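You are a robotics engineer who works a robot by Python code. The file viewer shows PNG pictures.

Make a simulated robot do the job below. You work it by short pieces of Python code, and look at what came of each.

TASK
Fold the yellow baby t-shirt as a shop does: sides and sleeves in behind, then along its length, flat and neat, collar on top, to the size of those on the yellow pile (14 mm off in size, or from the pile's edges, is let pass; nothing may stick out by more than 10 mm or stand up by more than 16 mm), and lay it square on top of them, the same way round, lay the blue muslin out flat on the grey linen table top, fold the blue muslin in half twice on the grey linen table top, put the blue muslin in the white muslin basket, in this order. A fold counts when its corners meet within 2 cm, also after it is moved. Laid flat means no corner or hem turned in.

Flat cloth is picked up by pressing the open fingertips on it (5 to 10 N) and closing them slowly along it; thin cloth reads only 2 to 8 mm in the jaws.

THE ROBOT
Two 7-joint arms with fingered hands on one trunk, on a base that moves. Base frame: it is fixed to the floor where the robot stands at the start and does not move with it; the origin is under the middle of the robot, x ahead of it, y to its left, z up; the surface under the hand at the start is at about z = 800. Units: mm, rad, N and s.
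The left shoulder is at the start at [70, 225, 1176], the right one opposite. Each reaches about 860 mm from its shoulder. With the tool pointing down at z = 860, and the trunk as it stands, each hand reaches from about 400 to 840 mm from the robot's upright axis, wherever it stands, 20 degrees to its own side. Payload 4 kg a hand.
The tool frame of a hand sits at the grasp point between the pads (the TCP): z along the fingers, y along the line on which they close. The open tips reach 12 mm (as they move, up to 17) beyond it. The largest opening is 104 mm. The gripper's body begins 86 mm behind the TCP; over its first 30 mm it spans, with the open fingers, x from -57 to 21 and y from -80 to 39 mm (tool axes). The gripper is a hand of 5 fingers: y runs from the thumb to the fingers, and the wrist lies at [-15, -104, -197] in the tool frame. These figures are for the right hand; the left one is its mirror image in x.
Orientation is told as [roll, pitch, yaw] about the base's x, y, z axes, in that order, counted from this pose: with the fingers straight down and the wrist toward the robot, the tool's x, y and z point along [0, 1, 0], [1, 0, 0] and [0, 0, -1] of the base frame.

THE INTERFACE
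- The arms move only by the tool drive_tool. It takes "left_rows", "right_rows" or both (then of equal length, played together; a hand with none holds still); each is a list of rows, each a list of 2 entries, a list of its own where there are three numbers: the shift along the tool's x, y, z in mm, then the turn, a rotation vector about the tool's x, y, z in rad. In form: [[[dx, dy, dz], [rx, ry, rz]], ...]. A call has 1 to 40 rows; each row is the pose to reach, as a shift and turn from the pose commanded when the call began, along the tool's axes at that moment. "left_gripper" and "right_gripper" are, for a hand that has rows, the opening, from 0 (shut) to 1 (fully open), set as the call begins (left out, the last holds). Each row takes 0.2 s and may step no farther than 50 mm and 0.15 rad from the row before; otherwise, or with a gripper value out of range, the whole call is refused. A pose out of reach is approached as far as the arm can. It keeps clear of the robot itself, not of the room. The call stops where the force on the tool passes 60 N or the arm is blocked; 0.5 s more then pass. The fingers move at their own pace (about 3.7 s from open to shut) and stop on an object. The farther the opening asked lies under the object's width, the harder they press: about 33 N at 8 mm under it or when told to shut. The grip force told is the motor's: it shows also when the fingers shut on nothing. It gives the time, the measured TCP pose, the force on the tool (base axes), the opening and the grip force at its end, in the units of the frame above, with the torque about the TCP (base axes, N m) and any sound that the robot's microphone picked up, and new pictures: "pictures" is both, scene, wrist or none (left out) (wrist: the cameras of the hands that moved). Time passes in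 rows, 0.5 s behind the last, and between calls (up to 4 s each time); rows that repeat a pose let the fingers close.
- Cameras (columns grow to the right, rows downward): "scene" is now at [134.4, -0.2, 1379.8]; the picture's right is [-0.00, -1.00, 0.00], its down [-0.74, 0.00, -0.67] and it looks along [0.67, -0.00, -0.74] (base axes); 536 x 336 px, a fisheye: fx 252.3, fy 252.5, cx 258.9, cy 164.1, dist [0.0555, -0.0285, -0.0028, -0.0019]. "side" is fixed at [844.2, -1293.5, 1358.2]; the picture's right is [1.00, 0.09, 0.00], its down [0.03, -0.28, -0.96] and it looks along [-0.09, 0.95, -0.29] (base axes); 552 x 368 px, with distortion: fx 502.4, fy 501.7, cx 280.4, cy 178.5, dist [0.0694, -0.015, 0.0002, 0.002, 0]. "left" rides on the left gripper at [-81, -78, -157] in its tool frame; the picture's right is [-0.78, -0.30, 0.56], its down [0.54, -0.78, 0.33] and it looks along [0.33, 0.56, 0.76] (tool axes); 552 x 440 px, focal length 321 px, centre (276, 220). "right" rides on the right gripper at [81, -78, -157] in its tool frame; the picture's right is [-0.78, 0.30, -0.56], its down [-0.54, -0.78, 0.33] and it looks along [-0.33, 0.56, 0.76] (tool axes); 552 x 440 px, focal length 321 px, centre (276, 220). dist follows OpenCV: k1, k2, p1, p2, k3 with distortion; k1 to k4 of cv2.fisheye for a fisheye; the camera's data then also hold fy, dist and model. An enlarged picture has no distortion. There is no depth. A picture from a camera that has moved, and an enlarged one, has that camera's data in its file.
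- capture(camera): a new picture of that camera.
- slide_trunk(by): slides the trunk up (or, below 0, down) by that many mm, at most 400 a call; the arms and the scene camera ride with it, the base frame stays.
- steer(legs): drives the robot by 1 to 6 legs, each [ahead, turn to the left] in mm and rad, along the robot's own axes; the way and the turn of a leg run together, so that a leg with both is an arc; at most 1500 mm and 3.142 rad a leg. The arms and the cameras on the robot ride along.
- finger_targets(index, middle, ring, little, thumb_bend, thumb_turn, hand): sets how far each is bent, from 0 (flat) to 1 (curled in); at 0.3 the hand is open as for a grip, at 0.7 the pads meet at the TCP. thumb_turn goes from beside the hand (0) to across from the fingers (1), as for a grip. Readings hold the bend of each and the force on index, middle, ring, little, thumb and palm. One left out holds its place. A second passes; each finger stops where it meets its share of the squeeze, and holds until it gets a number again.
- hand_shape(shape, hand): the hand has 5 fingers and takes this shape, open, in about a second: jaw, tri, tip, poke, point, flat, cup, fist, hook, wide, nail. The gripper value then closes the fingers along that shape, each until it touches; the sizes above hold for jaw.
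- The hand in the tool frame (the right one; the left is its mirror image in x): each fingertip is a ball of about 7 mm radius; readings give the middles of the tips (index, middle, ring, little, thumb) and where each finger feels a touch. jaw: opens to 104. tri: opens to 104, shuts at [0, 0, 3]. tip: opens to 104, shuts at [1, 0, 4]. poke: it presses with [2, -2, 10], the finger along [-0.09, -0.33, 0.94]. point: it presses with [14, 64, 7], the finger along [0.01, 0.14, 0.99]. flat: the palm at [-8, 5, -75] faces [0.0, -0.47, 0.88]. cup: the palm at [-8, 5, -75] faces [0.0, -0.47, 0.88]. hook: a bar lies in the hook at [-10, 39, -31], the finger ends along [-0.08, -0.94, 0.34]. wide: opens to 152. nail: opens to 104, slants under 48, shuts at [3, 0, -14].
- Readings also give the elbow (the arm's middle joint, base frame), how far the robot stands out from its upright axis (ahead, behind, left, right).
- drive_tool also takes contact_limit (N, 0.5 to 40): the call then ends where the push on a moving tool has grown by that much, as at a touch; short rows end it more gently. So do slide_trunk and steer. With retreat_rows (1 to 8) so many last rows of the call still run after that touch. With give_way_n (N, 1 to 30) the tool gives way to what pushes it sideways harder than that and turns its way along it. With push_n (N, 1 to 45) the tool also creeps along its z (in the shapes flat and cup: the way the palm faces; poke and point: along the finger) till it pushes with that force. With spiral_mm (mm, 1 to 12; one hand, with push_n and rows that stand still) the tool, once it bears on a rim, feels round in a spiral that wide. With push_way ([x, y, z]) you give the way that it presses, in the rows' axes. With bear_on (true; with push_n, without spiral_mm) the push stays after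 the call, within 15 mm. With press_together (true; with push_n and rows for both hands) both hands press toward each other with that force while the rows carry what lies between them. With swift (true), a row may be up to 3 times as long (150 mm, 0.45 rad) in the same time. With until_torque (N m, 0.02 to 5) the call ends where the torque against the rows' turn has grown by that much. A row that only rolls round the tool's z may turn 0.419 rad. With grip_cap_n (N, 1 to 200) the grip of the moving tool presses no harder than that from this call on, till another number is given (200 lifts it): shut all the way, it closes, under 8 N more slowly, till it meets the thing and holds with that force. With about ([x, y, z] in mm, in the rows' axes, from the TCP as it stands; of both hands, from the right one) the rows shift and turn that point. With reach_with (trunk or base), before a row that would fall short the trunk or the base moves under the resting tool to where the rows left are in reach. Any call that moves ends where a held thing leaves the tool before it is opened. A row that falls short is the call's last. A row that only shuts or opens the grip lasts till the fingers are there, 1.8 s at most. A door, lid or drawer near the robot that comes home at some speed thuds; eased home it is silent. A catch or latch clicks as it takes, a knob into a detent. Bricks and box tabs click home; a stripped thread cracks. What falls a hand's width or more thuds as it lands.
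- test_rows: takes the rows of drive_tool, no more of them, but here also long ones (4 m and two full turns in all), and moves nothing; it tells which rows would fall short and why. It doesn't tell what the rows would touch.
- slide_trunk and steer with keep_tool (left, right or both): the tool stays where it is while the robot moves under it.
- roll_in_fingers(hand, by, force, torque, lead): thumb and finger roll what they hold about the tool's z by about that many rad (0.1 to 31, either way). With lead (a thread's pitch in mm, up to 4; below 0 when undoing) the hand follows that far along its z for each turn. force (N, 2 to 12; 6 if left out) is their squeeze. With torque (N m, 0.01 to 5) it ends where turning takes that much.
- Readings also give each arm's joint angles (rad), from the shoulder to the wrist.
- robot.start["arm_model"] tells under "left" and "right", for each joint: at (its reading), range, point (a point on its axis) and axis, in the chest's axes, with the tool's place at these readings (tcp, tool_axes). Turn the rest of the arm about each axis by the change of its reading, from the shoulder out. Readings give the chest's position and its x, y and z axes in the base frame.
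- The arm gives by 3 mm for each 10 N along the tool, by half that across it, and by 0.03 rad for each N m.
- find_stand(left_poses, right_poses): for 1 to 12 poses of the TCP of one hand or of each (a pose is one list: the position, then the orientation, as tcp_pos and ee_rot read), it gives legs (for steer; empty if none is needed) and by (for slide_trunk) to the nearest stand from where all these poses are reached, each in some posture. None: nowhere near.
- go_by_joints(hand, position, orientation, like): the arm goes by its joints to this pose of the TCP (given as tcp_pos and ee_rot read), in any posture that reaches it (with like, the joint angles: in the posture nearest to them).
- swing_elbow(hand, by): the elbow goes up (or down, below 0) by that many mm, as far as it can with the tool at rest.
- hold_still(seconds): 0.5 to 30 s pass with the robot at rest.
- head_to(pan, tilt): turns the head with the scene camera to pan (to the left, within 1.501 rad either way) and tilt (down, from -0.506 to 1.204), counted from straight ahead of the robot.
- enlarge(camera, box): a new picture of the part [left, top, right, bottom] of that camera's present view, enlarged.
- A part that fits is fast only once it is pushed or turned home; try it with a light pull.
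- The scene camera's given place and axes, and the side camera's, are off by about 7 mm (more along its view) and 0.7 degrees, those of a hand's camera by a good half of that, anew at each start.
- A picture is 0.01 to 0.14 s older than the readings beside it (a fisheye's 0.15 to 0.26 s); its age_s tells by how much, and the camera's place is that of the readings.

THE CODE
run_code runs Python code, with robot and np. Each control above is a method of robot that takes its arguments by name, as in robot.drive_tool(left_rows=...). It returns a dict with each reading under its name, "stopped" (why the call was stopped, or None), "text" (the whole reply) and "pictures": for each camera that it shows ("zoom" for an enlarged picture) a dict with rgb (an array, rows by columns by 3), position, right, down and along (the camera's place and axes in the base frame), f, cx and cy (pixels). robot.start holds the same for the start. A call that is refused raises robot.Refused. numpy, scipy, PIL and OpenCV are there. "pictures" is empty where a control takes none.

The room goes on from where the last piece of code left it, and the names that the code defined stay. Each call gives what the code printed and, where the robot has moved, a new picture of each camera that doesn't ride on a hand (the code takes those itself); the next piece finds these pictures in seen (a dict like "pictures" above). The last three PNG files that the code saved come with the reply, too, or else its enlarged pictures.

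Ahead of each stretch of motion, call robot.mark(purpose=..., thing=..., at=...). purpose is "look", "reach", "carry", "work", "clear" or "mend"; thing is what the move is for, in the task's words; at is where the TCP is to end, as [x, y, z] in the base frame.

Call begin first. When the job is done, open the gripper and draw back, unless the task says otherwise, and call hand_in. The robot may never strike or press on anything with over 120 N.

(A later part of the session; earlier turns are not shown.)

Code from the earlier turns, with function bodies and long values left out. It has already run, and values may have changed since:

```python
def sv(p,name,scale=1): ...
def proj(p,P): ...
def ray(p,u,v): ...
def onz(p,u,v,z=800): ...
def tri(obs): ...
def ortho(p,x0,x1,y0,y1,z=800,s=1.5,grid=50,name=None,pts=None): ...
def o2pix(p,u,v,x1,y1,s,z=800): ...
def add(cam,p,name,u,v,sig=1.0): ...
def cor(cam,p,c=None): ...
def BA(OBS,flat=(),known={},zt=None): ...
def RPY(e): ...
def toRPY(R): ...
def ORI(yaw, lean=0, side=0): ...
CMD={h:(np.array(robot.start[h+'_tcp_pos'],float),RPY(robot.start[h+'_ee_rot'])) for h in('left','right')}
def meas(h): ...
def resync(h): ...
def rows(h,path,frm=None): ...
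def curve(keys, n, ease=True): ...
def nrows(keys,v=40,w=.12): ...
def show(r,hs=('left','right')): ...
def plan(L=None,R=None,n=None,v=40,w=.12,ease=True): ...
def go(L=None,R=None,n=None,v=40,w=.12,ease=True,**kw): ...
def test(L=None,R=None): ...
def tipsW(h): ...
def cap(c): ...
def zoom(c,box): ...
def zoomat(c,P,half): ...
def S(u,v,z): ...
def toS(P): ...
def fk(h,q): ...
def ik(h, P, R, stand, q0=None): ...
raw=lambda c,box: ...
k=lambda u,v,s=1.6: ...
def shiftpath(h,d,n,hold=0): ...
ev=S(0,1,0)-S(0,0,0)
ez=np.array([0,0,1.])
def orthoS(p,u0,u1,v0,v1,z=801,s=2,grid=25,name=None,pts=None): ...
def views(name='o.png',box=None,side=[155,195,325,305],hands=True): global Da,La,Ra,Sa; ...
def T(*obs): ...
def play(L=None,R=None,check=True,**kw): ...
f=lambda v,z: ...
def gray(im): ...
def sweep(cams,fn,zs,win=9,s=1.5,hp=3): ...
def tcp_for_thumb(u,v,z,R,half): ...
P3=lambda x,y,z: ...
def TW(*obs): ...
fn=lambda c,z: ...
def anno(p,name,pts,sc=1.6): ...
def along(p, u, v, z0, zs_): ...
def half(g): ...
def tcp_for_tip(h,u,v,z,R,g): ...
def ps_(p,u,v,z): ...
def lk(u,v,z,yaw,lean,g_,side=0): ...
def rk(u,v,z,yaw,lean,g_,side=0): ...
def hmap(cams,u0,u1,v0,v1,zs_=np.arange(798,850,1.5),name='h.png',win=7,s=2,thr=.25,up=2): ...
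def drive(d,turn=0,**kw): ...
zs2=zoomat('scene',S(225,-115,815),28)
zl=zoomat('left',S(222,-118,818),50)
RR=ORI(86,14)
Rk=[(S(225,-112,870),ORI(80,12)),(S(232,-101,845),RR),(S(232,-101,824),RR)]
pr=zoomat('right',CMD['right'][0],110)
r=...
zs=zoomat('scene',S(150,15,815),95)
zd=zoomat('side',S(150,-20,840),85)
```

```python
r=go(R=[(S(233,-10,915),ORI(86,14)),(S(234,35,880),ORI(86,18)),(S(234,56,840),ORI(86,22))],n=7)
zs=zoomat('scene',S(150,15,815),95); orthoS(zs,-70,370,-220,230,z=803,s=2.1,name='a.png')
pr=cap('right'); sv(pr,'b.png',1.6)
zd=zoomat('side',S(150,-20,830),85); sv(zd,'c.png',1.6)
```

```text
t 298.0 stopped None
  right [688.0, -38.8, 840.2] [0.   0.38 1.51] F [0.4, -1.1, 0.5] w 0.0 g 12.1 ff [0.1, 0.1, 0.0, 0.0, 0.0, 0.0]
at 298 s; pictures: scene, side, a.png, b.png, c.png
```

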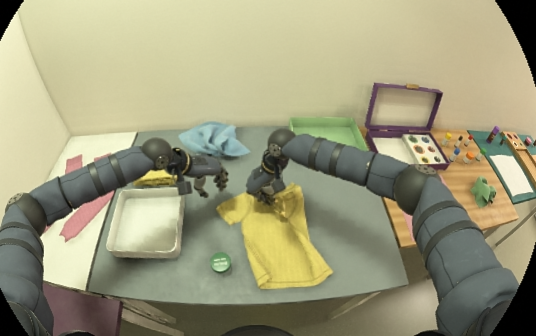

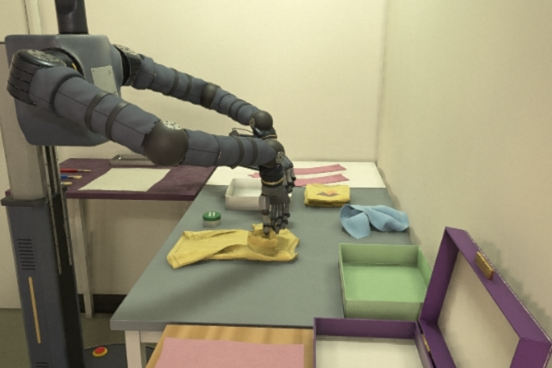

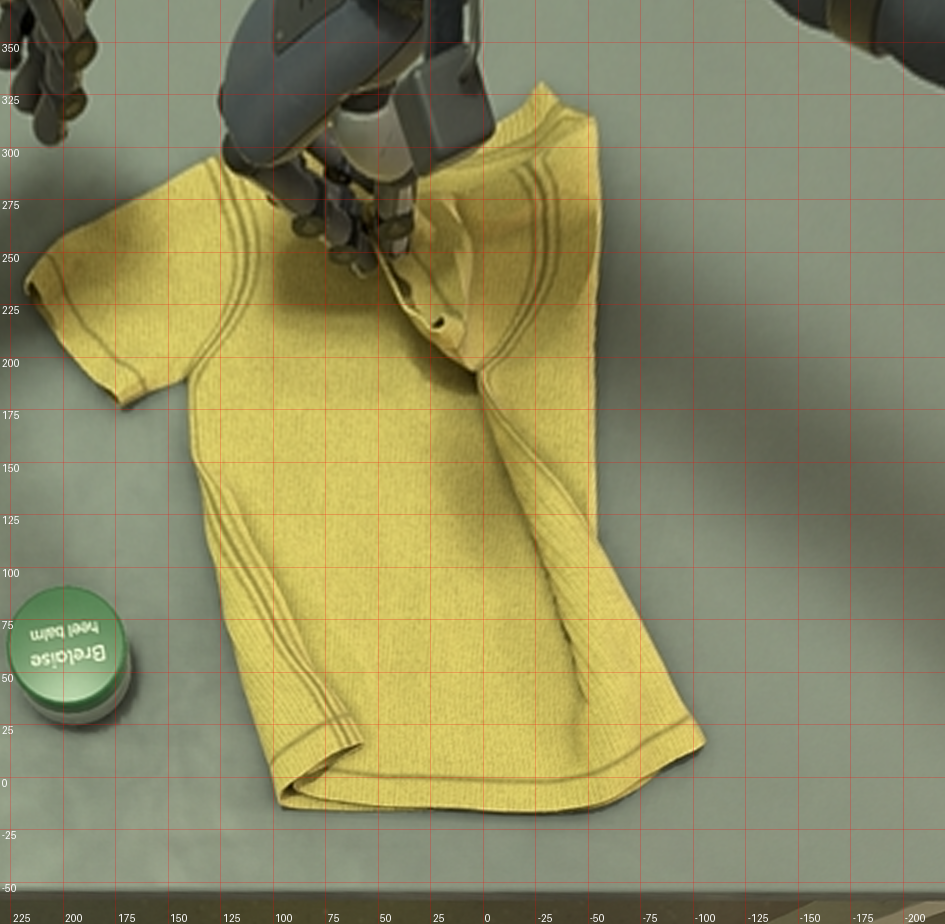

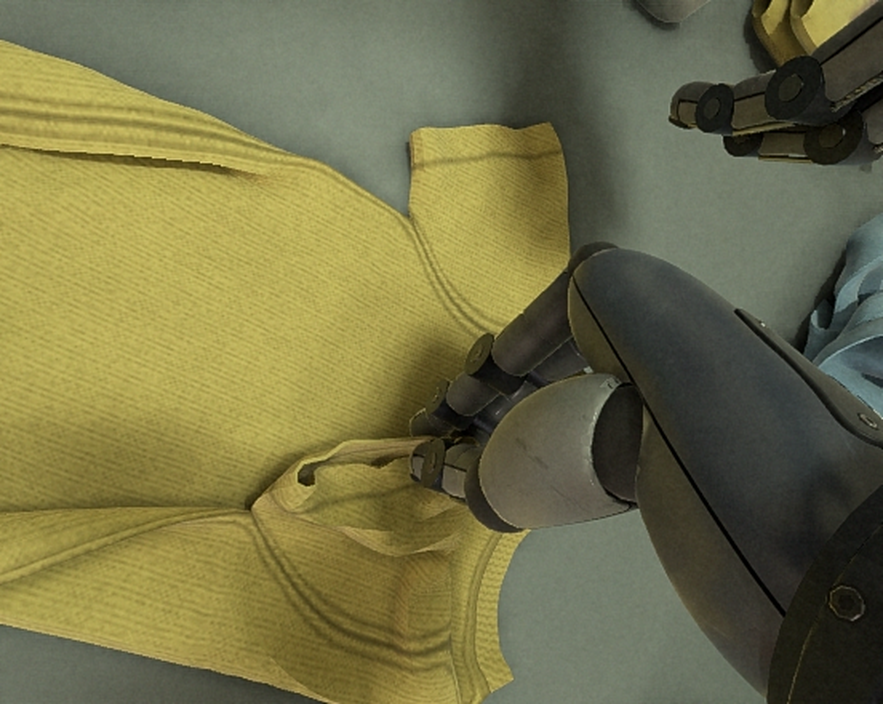

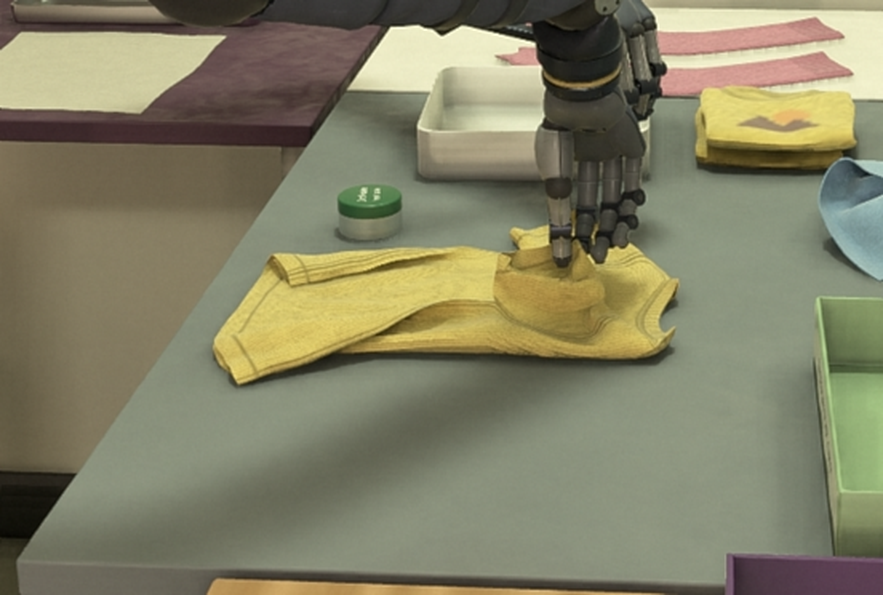

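```python
r=go(R=[(S(233,28,875),ORI(86,20)),(S(233,14,880),ORI(86,20)),(S(233,30,850),ORI(86,24)),(S(233,42,824),ORI(86,28))],n=10)
zs=zoomat('scene',S(150,15,815),95); orthoS(zs,-70,370,-220,230,z=803,s=2.1,name='a.png')
pr=cap('right'); sv(pr,'b.png',1.6)
zd=zoomat('side',S(150,-20,830),85); sv(zd,'c.png',1.6)
```

```text
t 300.4 stopped None
  right [687.4, -52.7, 825.1] [0.   0.48 1.5 ] F [0.5, -0.3, 0.3] w 0.0 g 12.6 ff [0.1, 0.0, 0.1, 0.0, 0.1, 0.1]
at 301 s; pictures: scene, side, a.png, b.png, c.png
```

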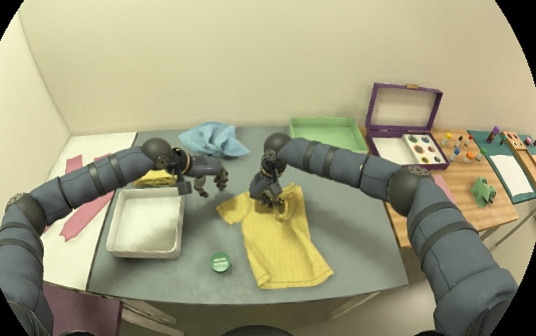

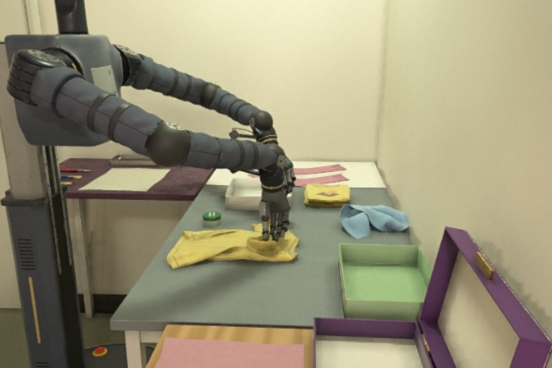

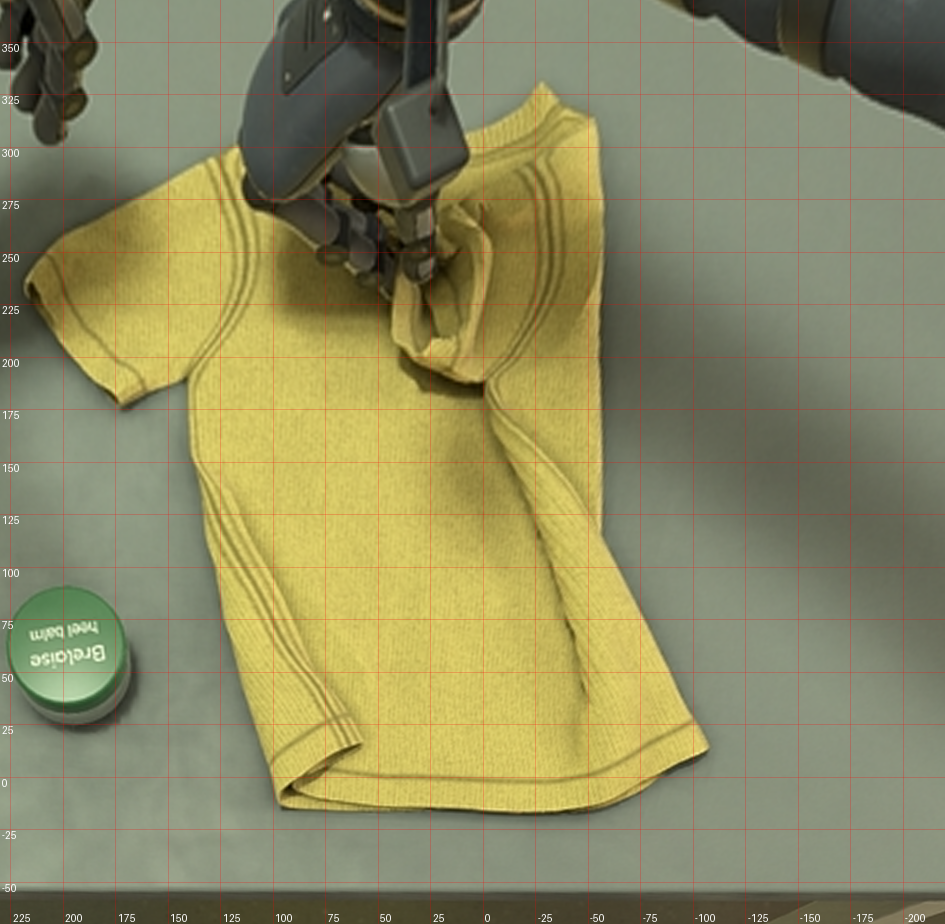

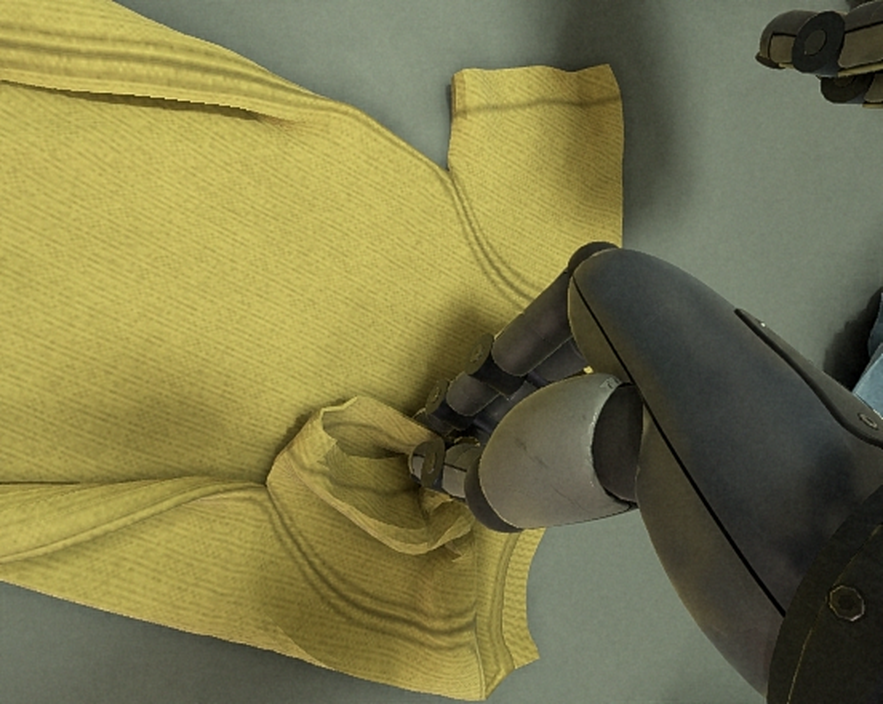

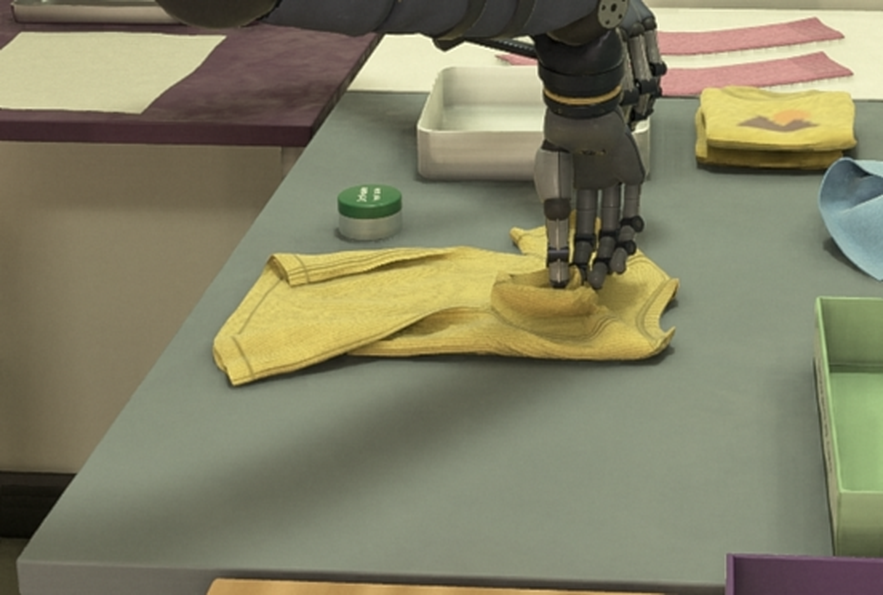

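```python
zs2=zoomat('scene',S(235,10,815),30); sv(zs2,'a.png',1.4)
pr=zoomat('right',S(235,10,822),95); sv(pr,'b.png',1.4)
zd=zoomat('side',S(235,0,822),36); sv(zd,'c.png',1.4)
```

```text
at 301 s; pictures: a.png, b.png, c.png
```

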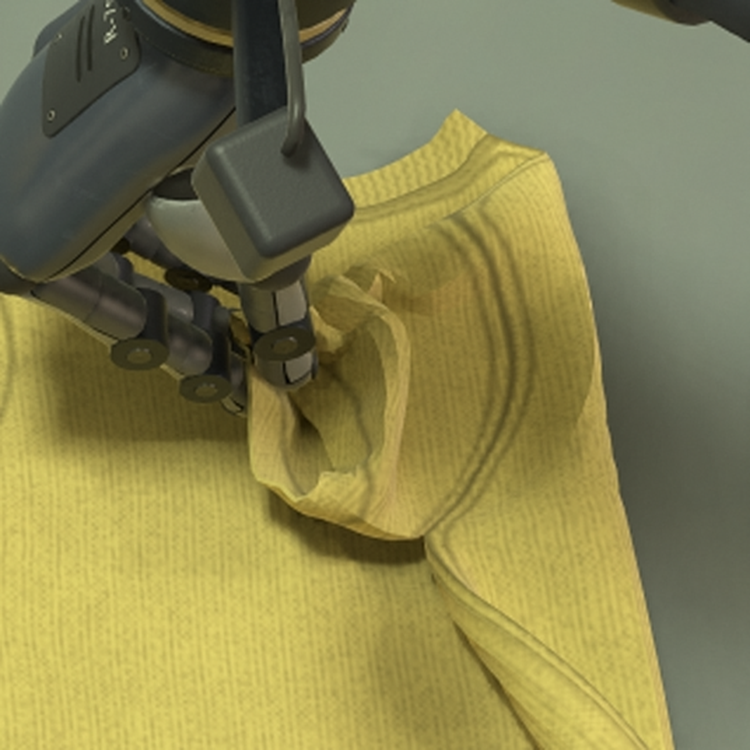

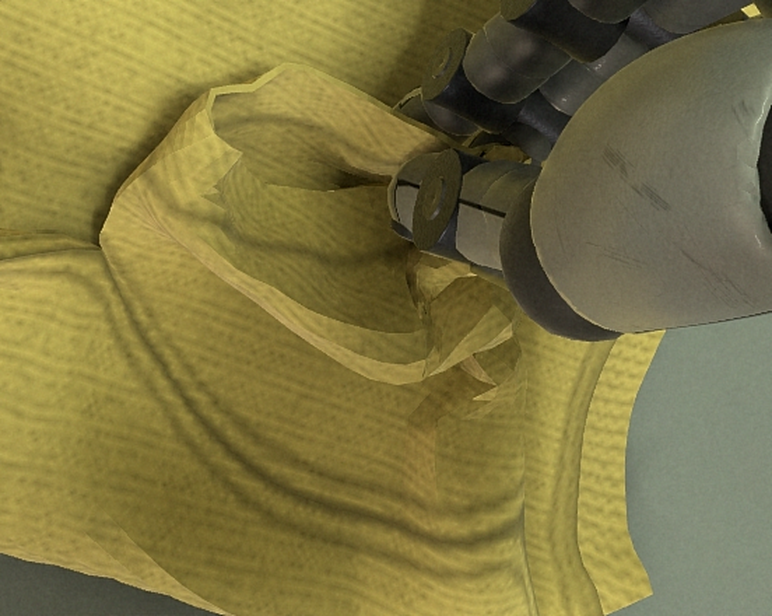

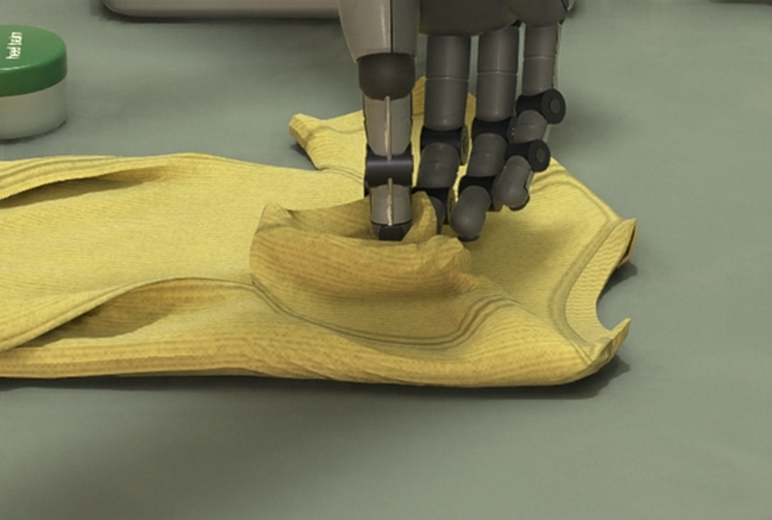

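```python
r=go(R=[(S(230,64,822),ORI(86,28))],n=4)
zs=zoomat('scene',S(200,15,815),70); orthoS(zs,100,370,-120,160,z=803,s=3,name='a.png')
pr=zoomat('right',S(235,20,822),110); sv(pr,'b.png',1.4)
```

```text
t 301.7 stopped None
  right [683.6, -31.1, 823.1] [0.   0.48 1.5 ] F [0.6, -1.5, 0.3] w 0.0 g 12.0 ff [0.1, 0.0, 0.0, 0.0, 0.1, 0.0]
at 302 s; pictures: scene, side, a.png, b.png
```

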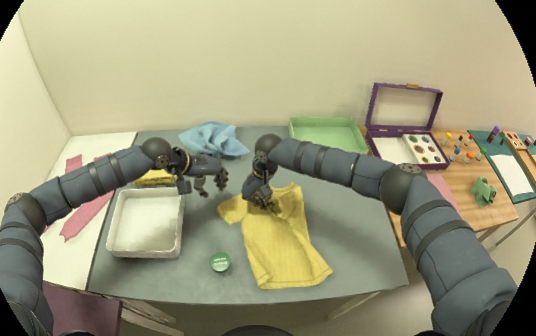

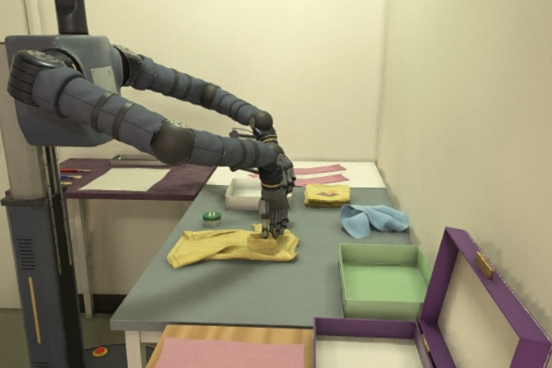

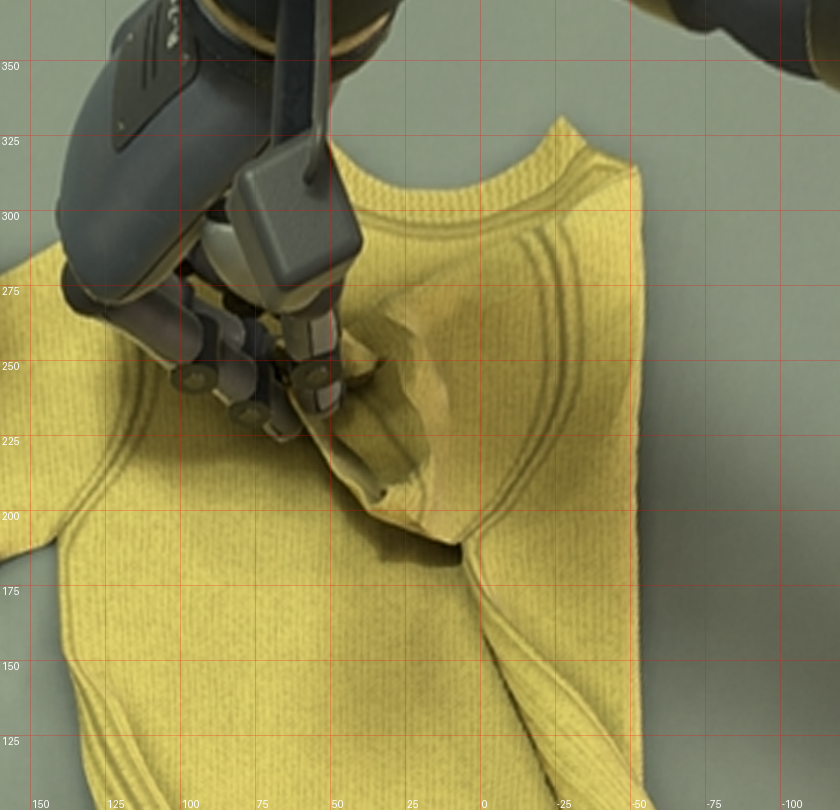

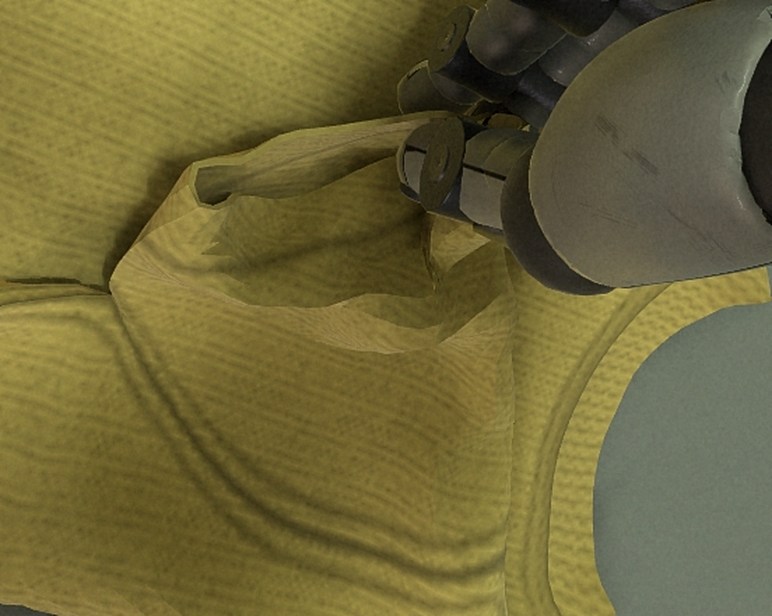

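```python
r=play(R=shiftpath('right',ev*9+ez*3,3,1),rg=.15)
RI=ORI(88,0)
robot.mark(purpose='work',thing='yellow baby t-shirt',at=list(map(float,S(222,30,815))))
r=go(R=[(S(230,82,838),ORI(86,22)),(S(226,50,865),ORI(87,10)),(S(222,-16,850),RI),(S(222,-20,824),RI),(S(222,0,821),RI),(S(222,28,820),RI),(S(222,30,814),RI)],n=18)
zs=zoomat('scene',S(200,15,815),70); orthoS(zs,100,370,-120,160,z=803,s=3,name='a.png')
pr=zoomat('right',S(235,20,815),150); sv(pr,'b.png',1.4)
```

```text
t 303.1 stopped None
  right [683.3, -22.3, 826.1] [0.   0.48 1.5 ] F [-0.6, -0.9, 0.2] w 15.7 g 0.1 ff [0.0, 0.0, 0.0, 0.0, 0.1, 0.1]
t 307.0 stopped None
  right [677.1, -65.7, 815.5] [0.   0.   1.54] F [-0.3, -0.9, 2.2] w 16.1 g 0.1 ff [0.0, 0.1, 0.0, 0.1, 0.0, 0.0]
at 307 s; pictures: scene, side, a.png, b.png
```

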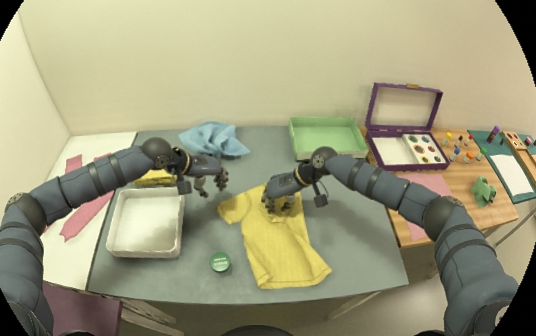

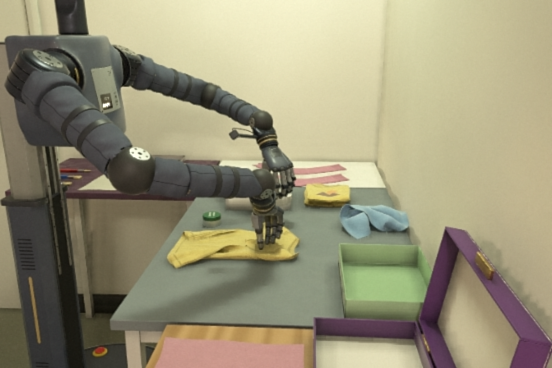

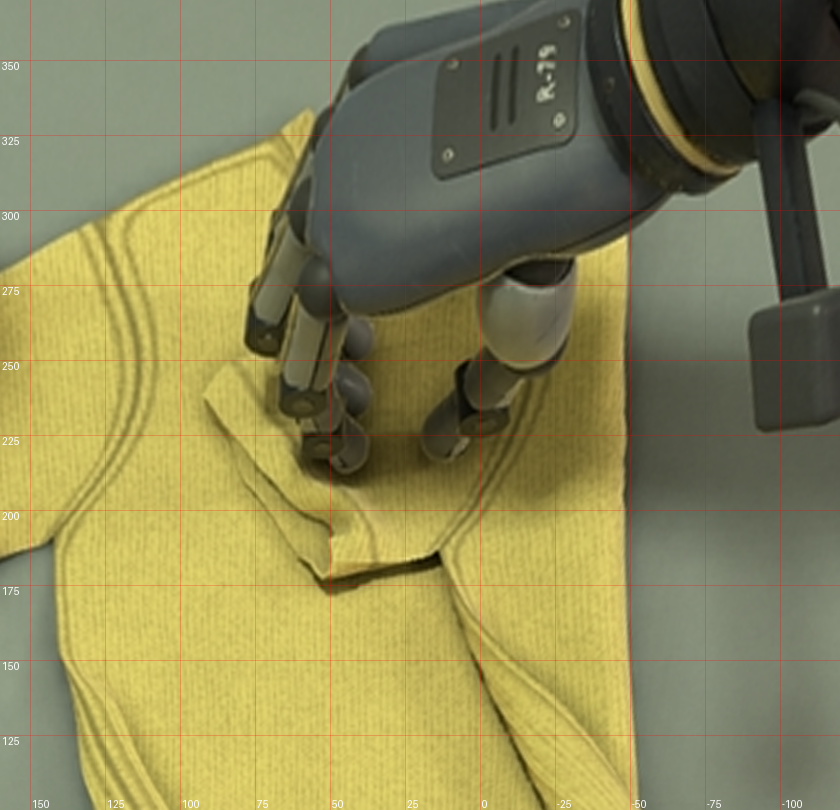

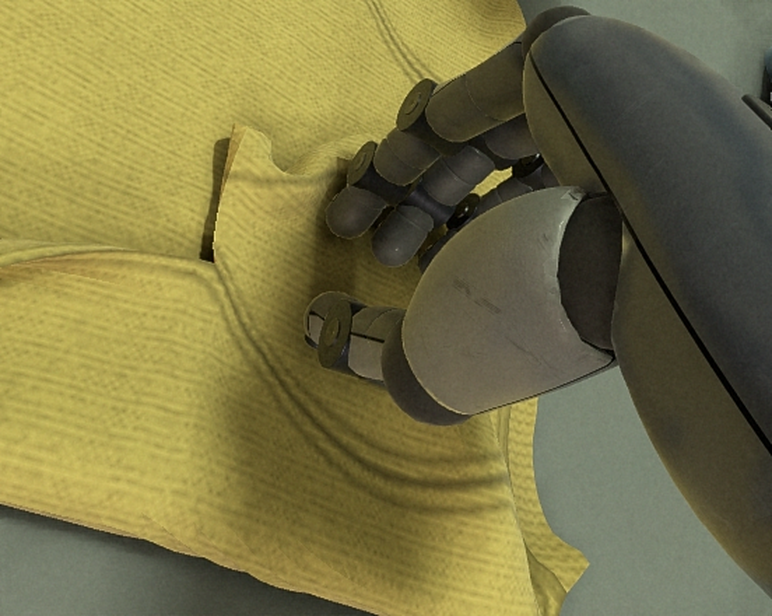

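```python
r=go(R=[(S(222,30,819.5),RI)],n=1)
r=go(R=[(S(222,6,819.5),RI)],n=5)
zs=zoomat('scene',S(200,15,815),70); orthoS(zs,100,370,-120,160,z=803,s=3,name='a.png')
pr=zoomat('right',S(235,0,815),170); sv(pr,'b.png',1.4)
```

```text
t 307.5 stopped None
  right [676.8, -65.7, 820.4] [0.   0.   1.54] F [0.0, 0.2, -0.2] w 16.1 g 0.1 ff [0.0, 0.0, 0.1, 0.1, 0.0, 0.1]
t 308.9 stopped None
  right [677.8, -89.4, 820.0] [0.   0.   1.54] F [1.7, 0.4, -0.6] w 16.1 g 0.0 ff [0.0, 0.0, 0.0, 0.0, 0.0, 0.0]
at 309 s; pictures: scene, side, a.png, b.png
```

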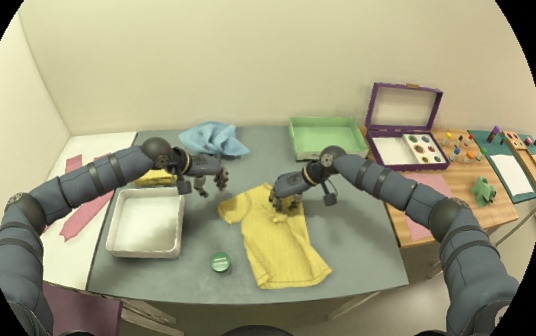

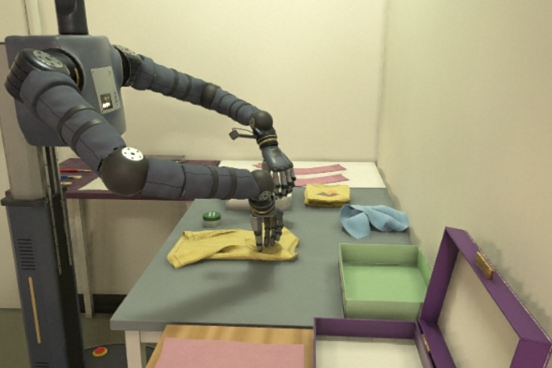

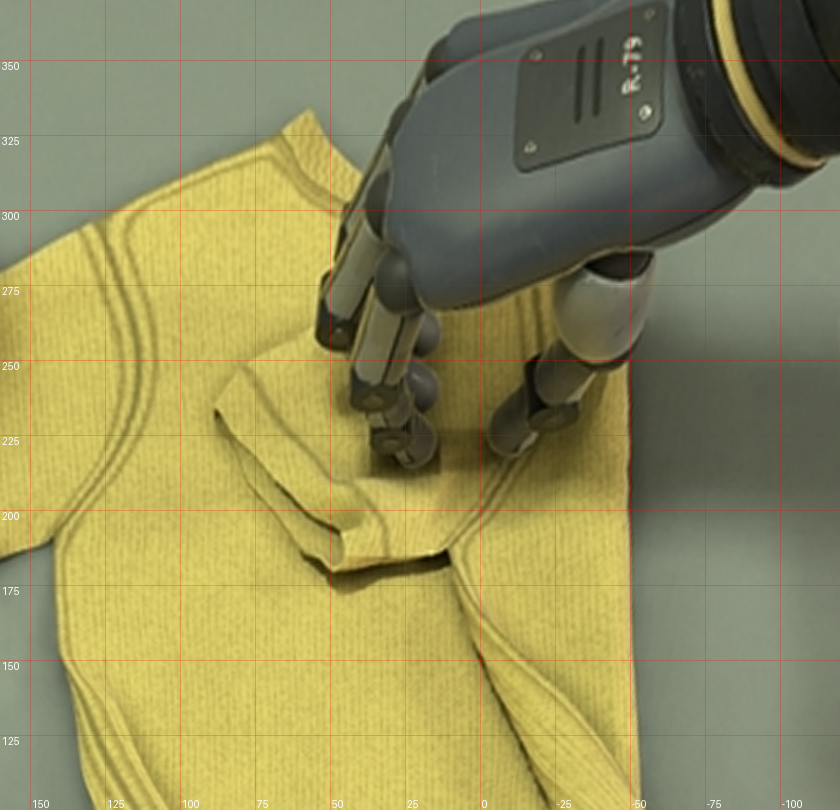

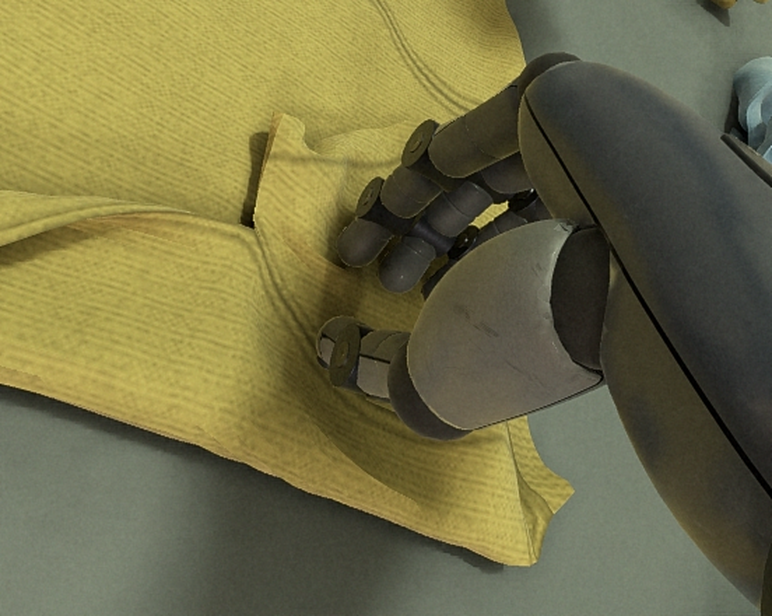

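```python
RLp=ORI(-82,0)
r=go(L=[(S(228,135,850),RLp),(S(225,130,825),RLp),(S(225,130,811.5),RLp)],R=[(S(222,6,816),RI)],n=7,lg=.15)
r=go(R=[(S(222,-10,816),RI)],n=4); show(r)
zs=zoomat('scene',S(200,15,815),70); orthoS(zs,100,370,-120,160,z=803,s=3,name='a.png')
pr=zoomat('right',S(235,0,815),170); sv(pr,'b.png',1.4)
```

```text
t 311.0 stopped None
  left [676.8, 33.7, 813.2] [ 0.   -0.   -1.43] F [-0.3, -0.9, 5.0] w 17.1 g 0.2 ff [0.1, 0.0, 0.0, 0.0, 0.0, 0.0]
  right [677.4, -89.6, 816.7] [0.   0.   1.54] F [1.1, -0.5, 0.2] w 16.1 g 0.1 ff [0.0, 0.1, 0.0, 0.0, 0.0, 0.0]
t 312.2 stopped None
  right [677.5, -105.6, 816.5] [0.   0.   1.54] F [1.1, -0.4, -0.2] w 16.1 g 0.1 ff [0.1, 0.1, 0.0, 0.1, 0.0, 0.0]
t 312.2 stopped None
  left [676.8, 33.7, 813.5] [ 0.   -0.   -1.43] F [-0.3, -0.7, 5.3] w 15.7 g 0.1 ff [0.1, 0.1, 0.1, 0.0, 0.0, 0.0]
  right [677.5, -105.6, 816.5] [0.   0.   1.54] F [1.1, -0.4, -0.2] w 16.1 g 0.1 ff [0.1, 0.1, 0.0, 0.1, 0.0, 0.0]
at 312 s; pictures: scene, side, a.png, b.png
```

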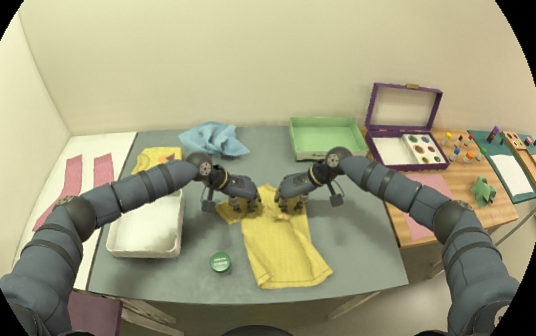

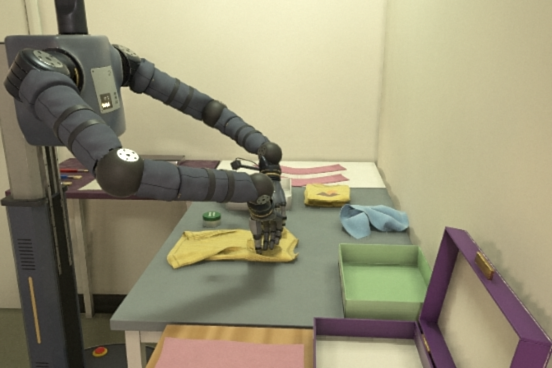

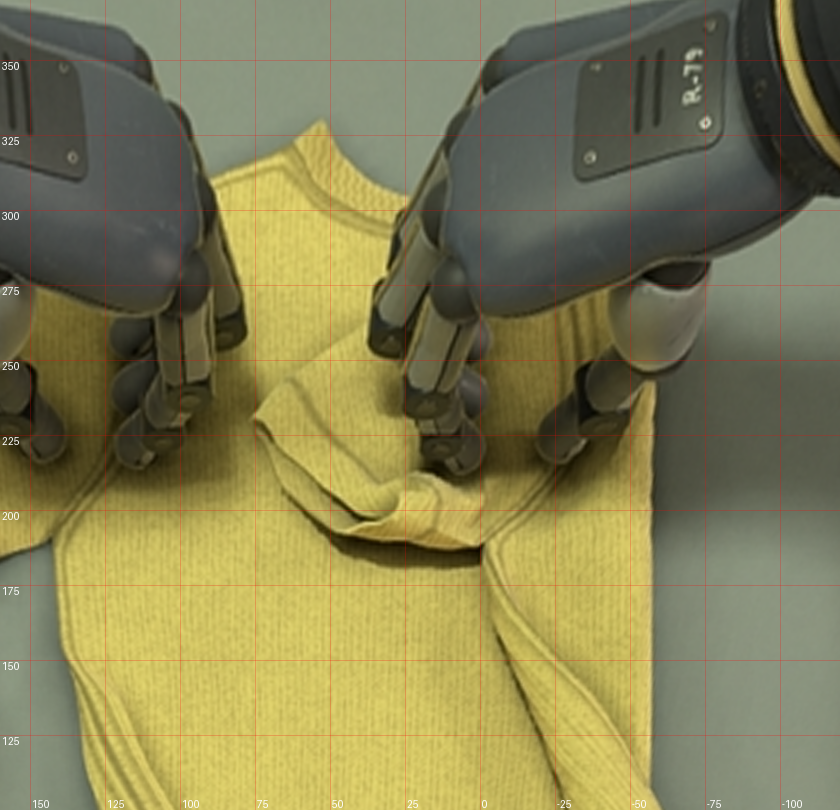

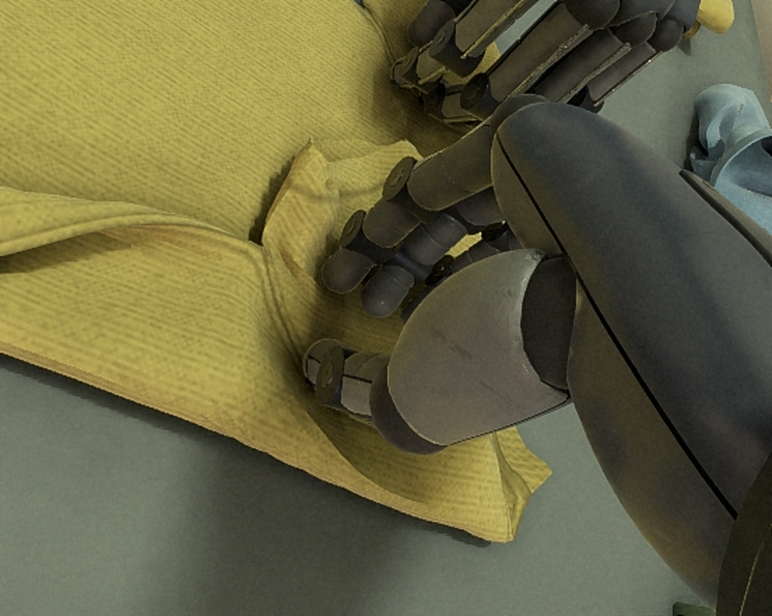

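```python
r=go(R=[(S(222,-16,816.5),RI)],n=2)
Rk=[(S(222,-16,840),RI),(S(150,-120,880),ORI(80,-12)),(S(70,-170,870),ORI(76,-20))]
robot.mark(purpose='reach',thing='yellow baby t-shirt',at=list(map(float,Rk[-1][0])))
r=go(R=Rk,n=11,rg=.25); show(r)
zs=zoomat('scene',S(150,15,815),95); orthoS(zs,-70,370,-220,230,z=803,s=2.1,name='a.png')
pr=cap('right'); sv(pr,'b.png',1.6)
pl=cap('left'); sv(pl,'c.png',1.6)
```

```text
t 313.1 stopped None
  right [677.9, -111.8, 817.3] [0.   0.   1.54] F [0.0, -2.0, 0.2] w 16.1 g 0.1 ff [0.0, 0.0, 0.1, 0.1, 0.0, 0.1]
t 315.8 stopped None
  right [531.9, -271.1, 870.8] [ 0.   -0.35  1.33] F [0.9, -1.5, 0.4] w 25.9 g 0.0 ff [0.0, 0.0, 0.1, 0.1, 0.1, 0.0]
t 315.8 stopped None
  left [677.0, 33.7, 813.3] [ 0.   -0.   -1.43] F [0.4, -0.5, 5.5] w 16.8 g 0.0 ff [0.1, 0.1, 0.0, 0.0, 0.0, 0.1]
  right [531.9, -271.1, 870.8] [ 0.   -0.35  1.33] F [0.9, -1.5, 0.4] w 25.9 g 0.0 ff [0.0, 0.0, 0.1, 0.1, 0.1, 0.0]
at 319 s; pictures: scene, side, a.png, b.png, c.png
```

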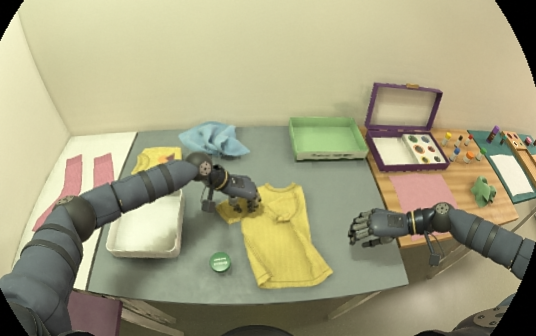

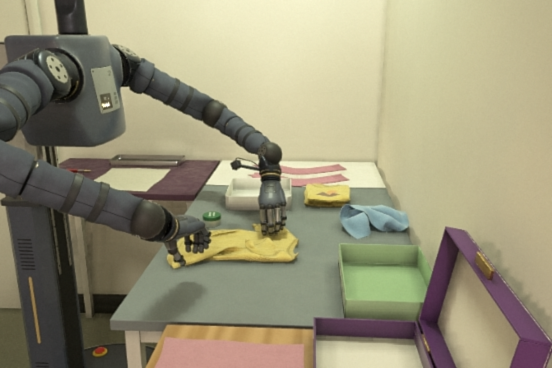

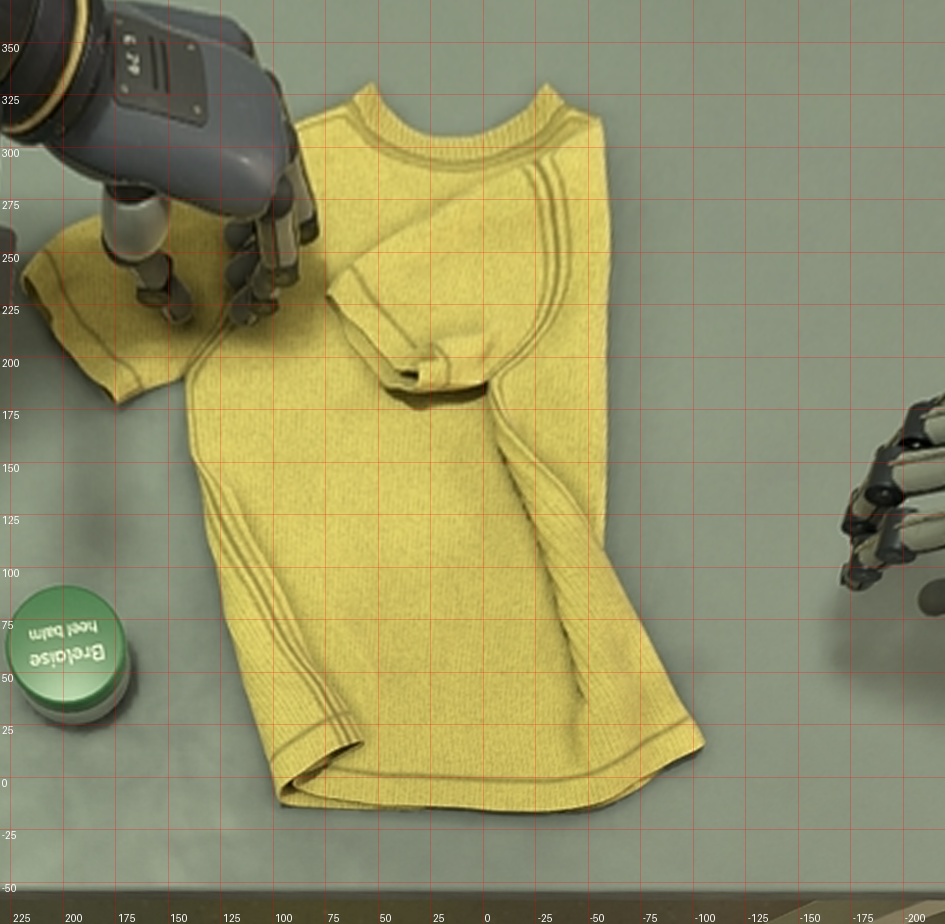

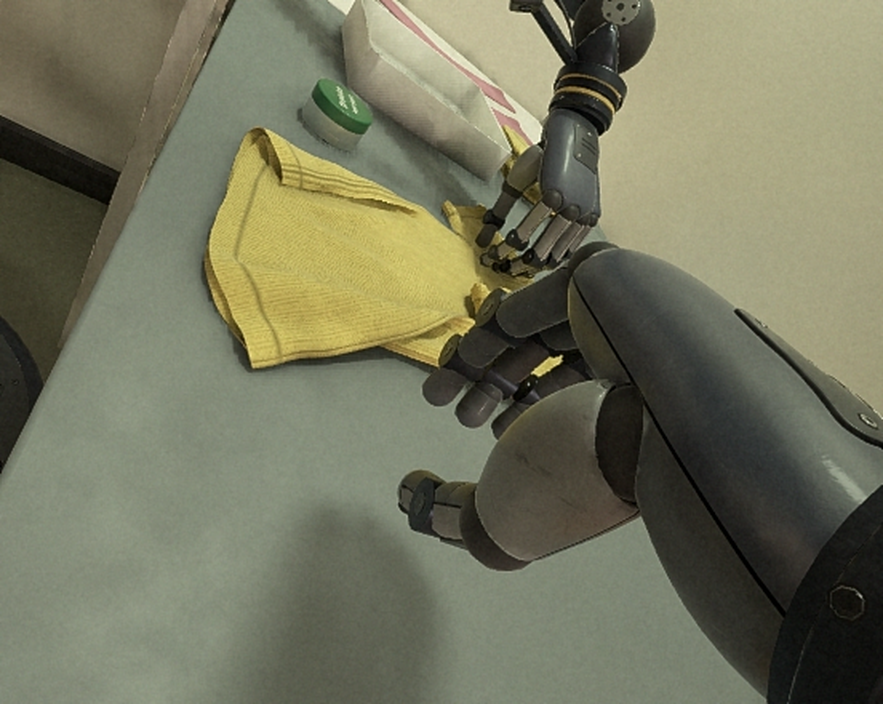

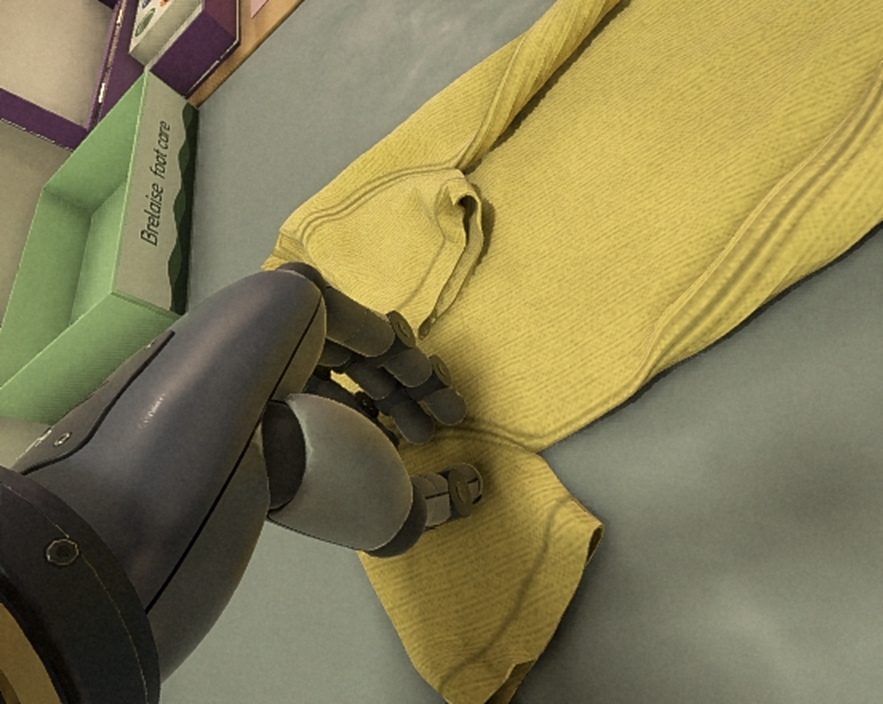

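```python
zs2=zoomat('scene',S(55,-65,815),36); orthoS(zs2,-30,150,-140,10,z=815,s=4.5,name='a.png')
pr=zoomat('right',S(45,-75,815),95); zd=zoomat('side',S(55,-65,815),36)
# points along the seam as seen by the head, at several heights
pts=[]
for (u,v) in [(10,-102),(40,-87),(70,-70)]:
    pts+=along(zs2,u,v,815,[805,815,825,835])
anno(pr,'b.png',pts,1.4); anno(zd,'c.png',pts,1.4)
```

```text
at 319 s; pictures: a.png, b.png, c.png
```

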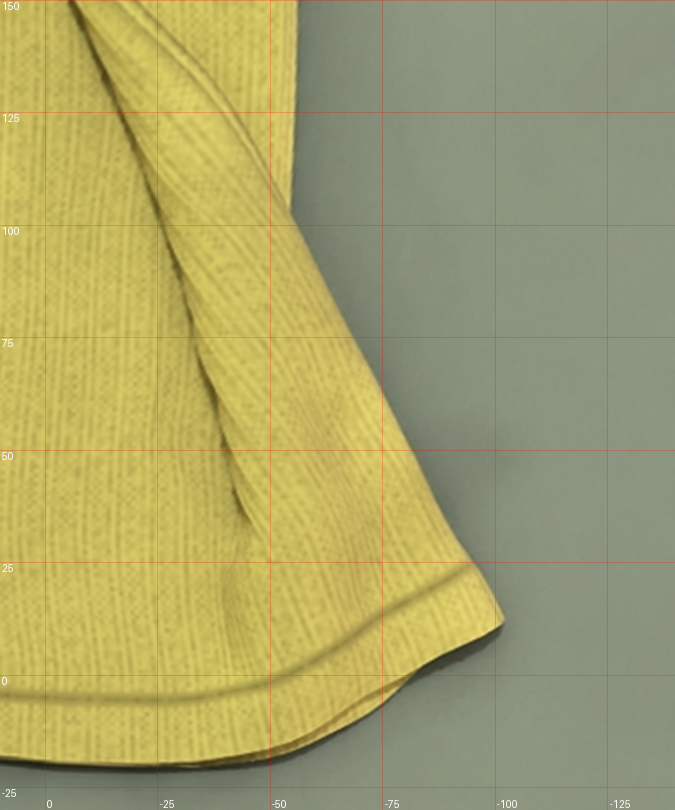

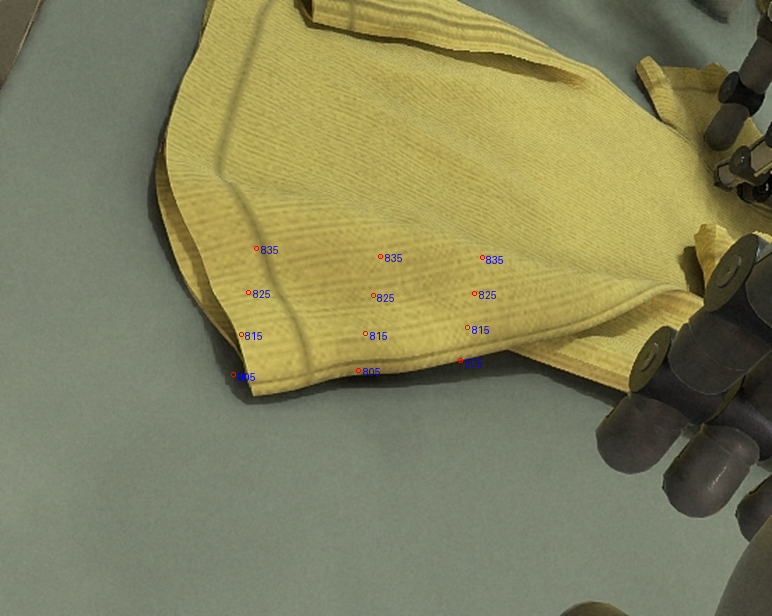

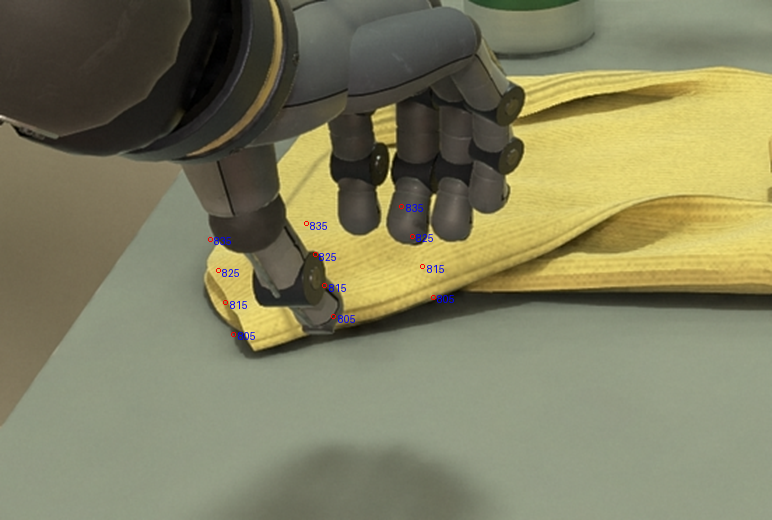

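```python
pr=zoomat('right',S(100,-55,815),55)
pts=[]
for (u,v) in [(85,-62),(100,-55),(115,-46),(130,-33)]:
    pts+=along(zs2,u,v,815,[805,815,825])
anno(pr,'b.png',pts,1.5); anno(zd,'c.png',pts,1.5)
```

```text
at 319 s; pictures: b.png, c.png
```

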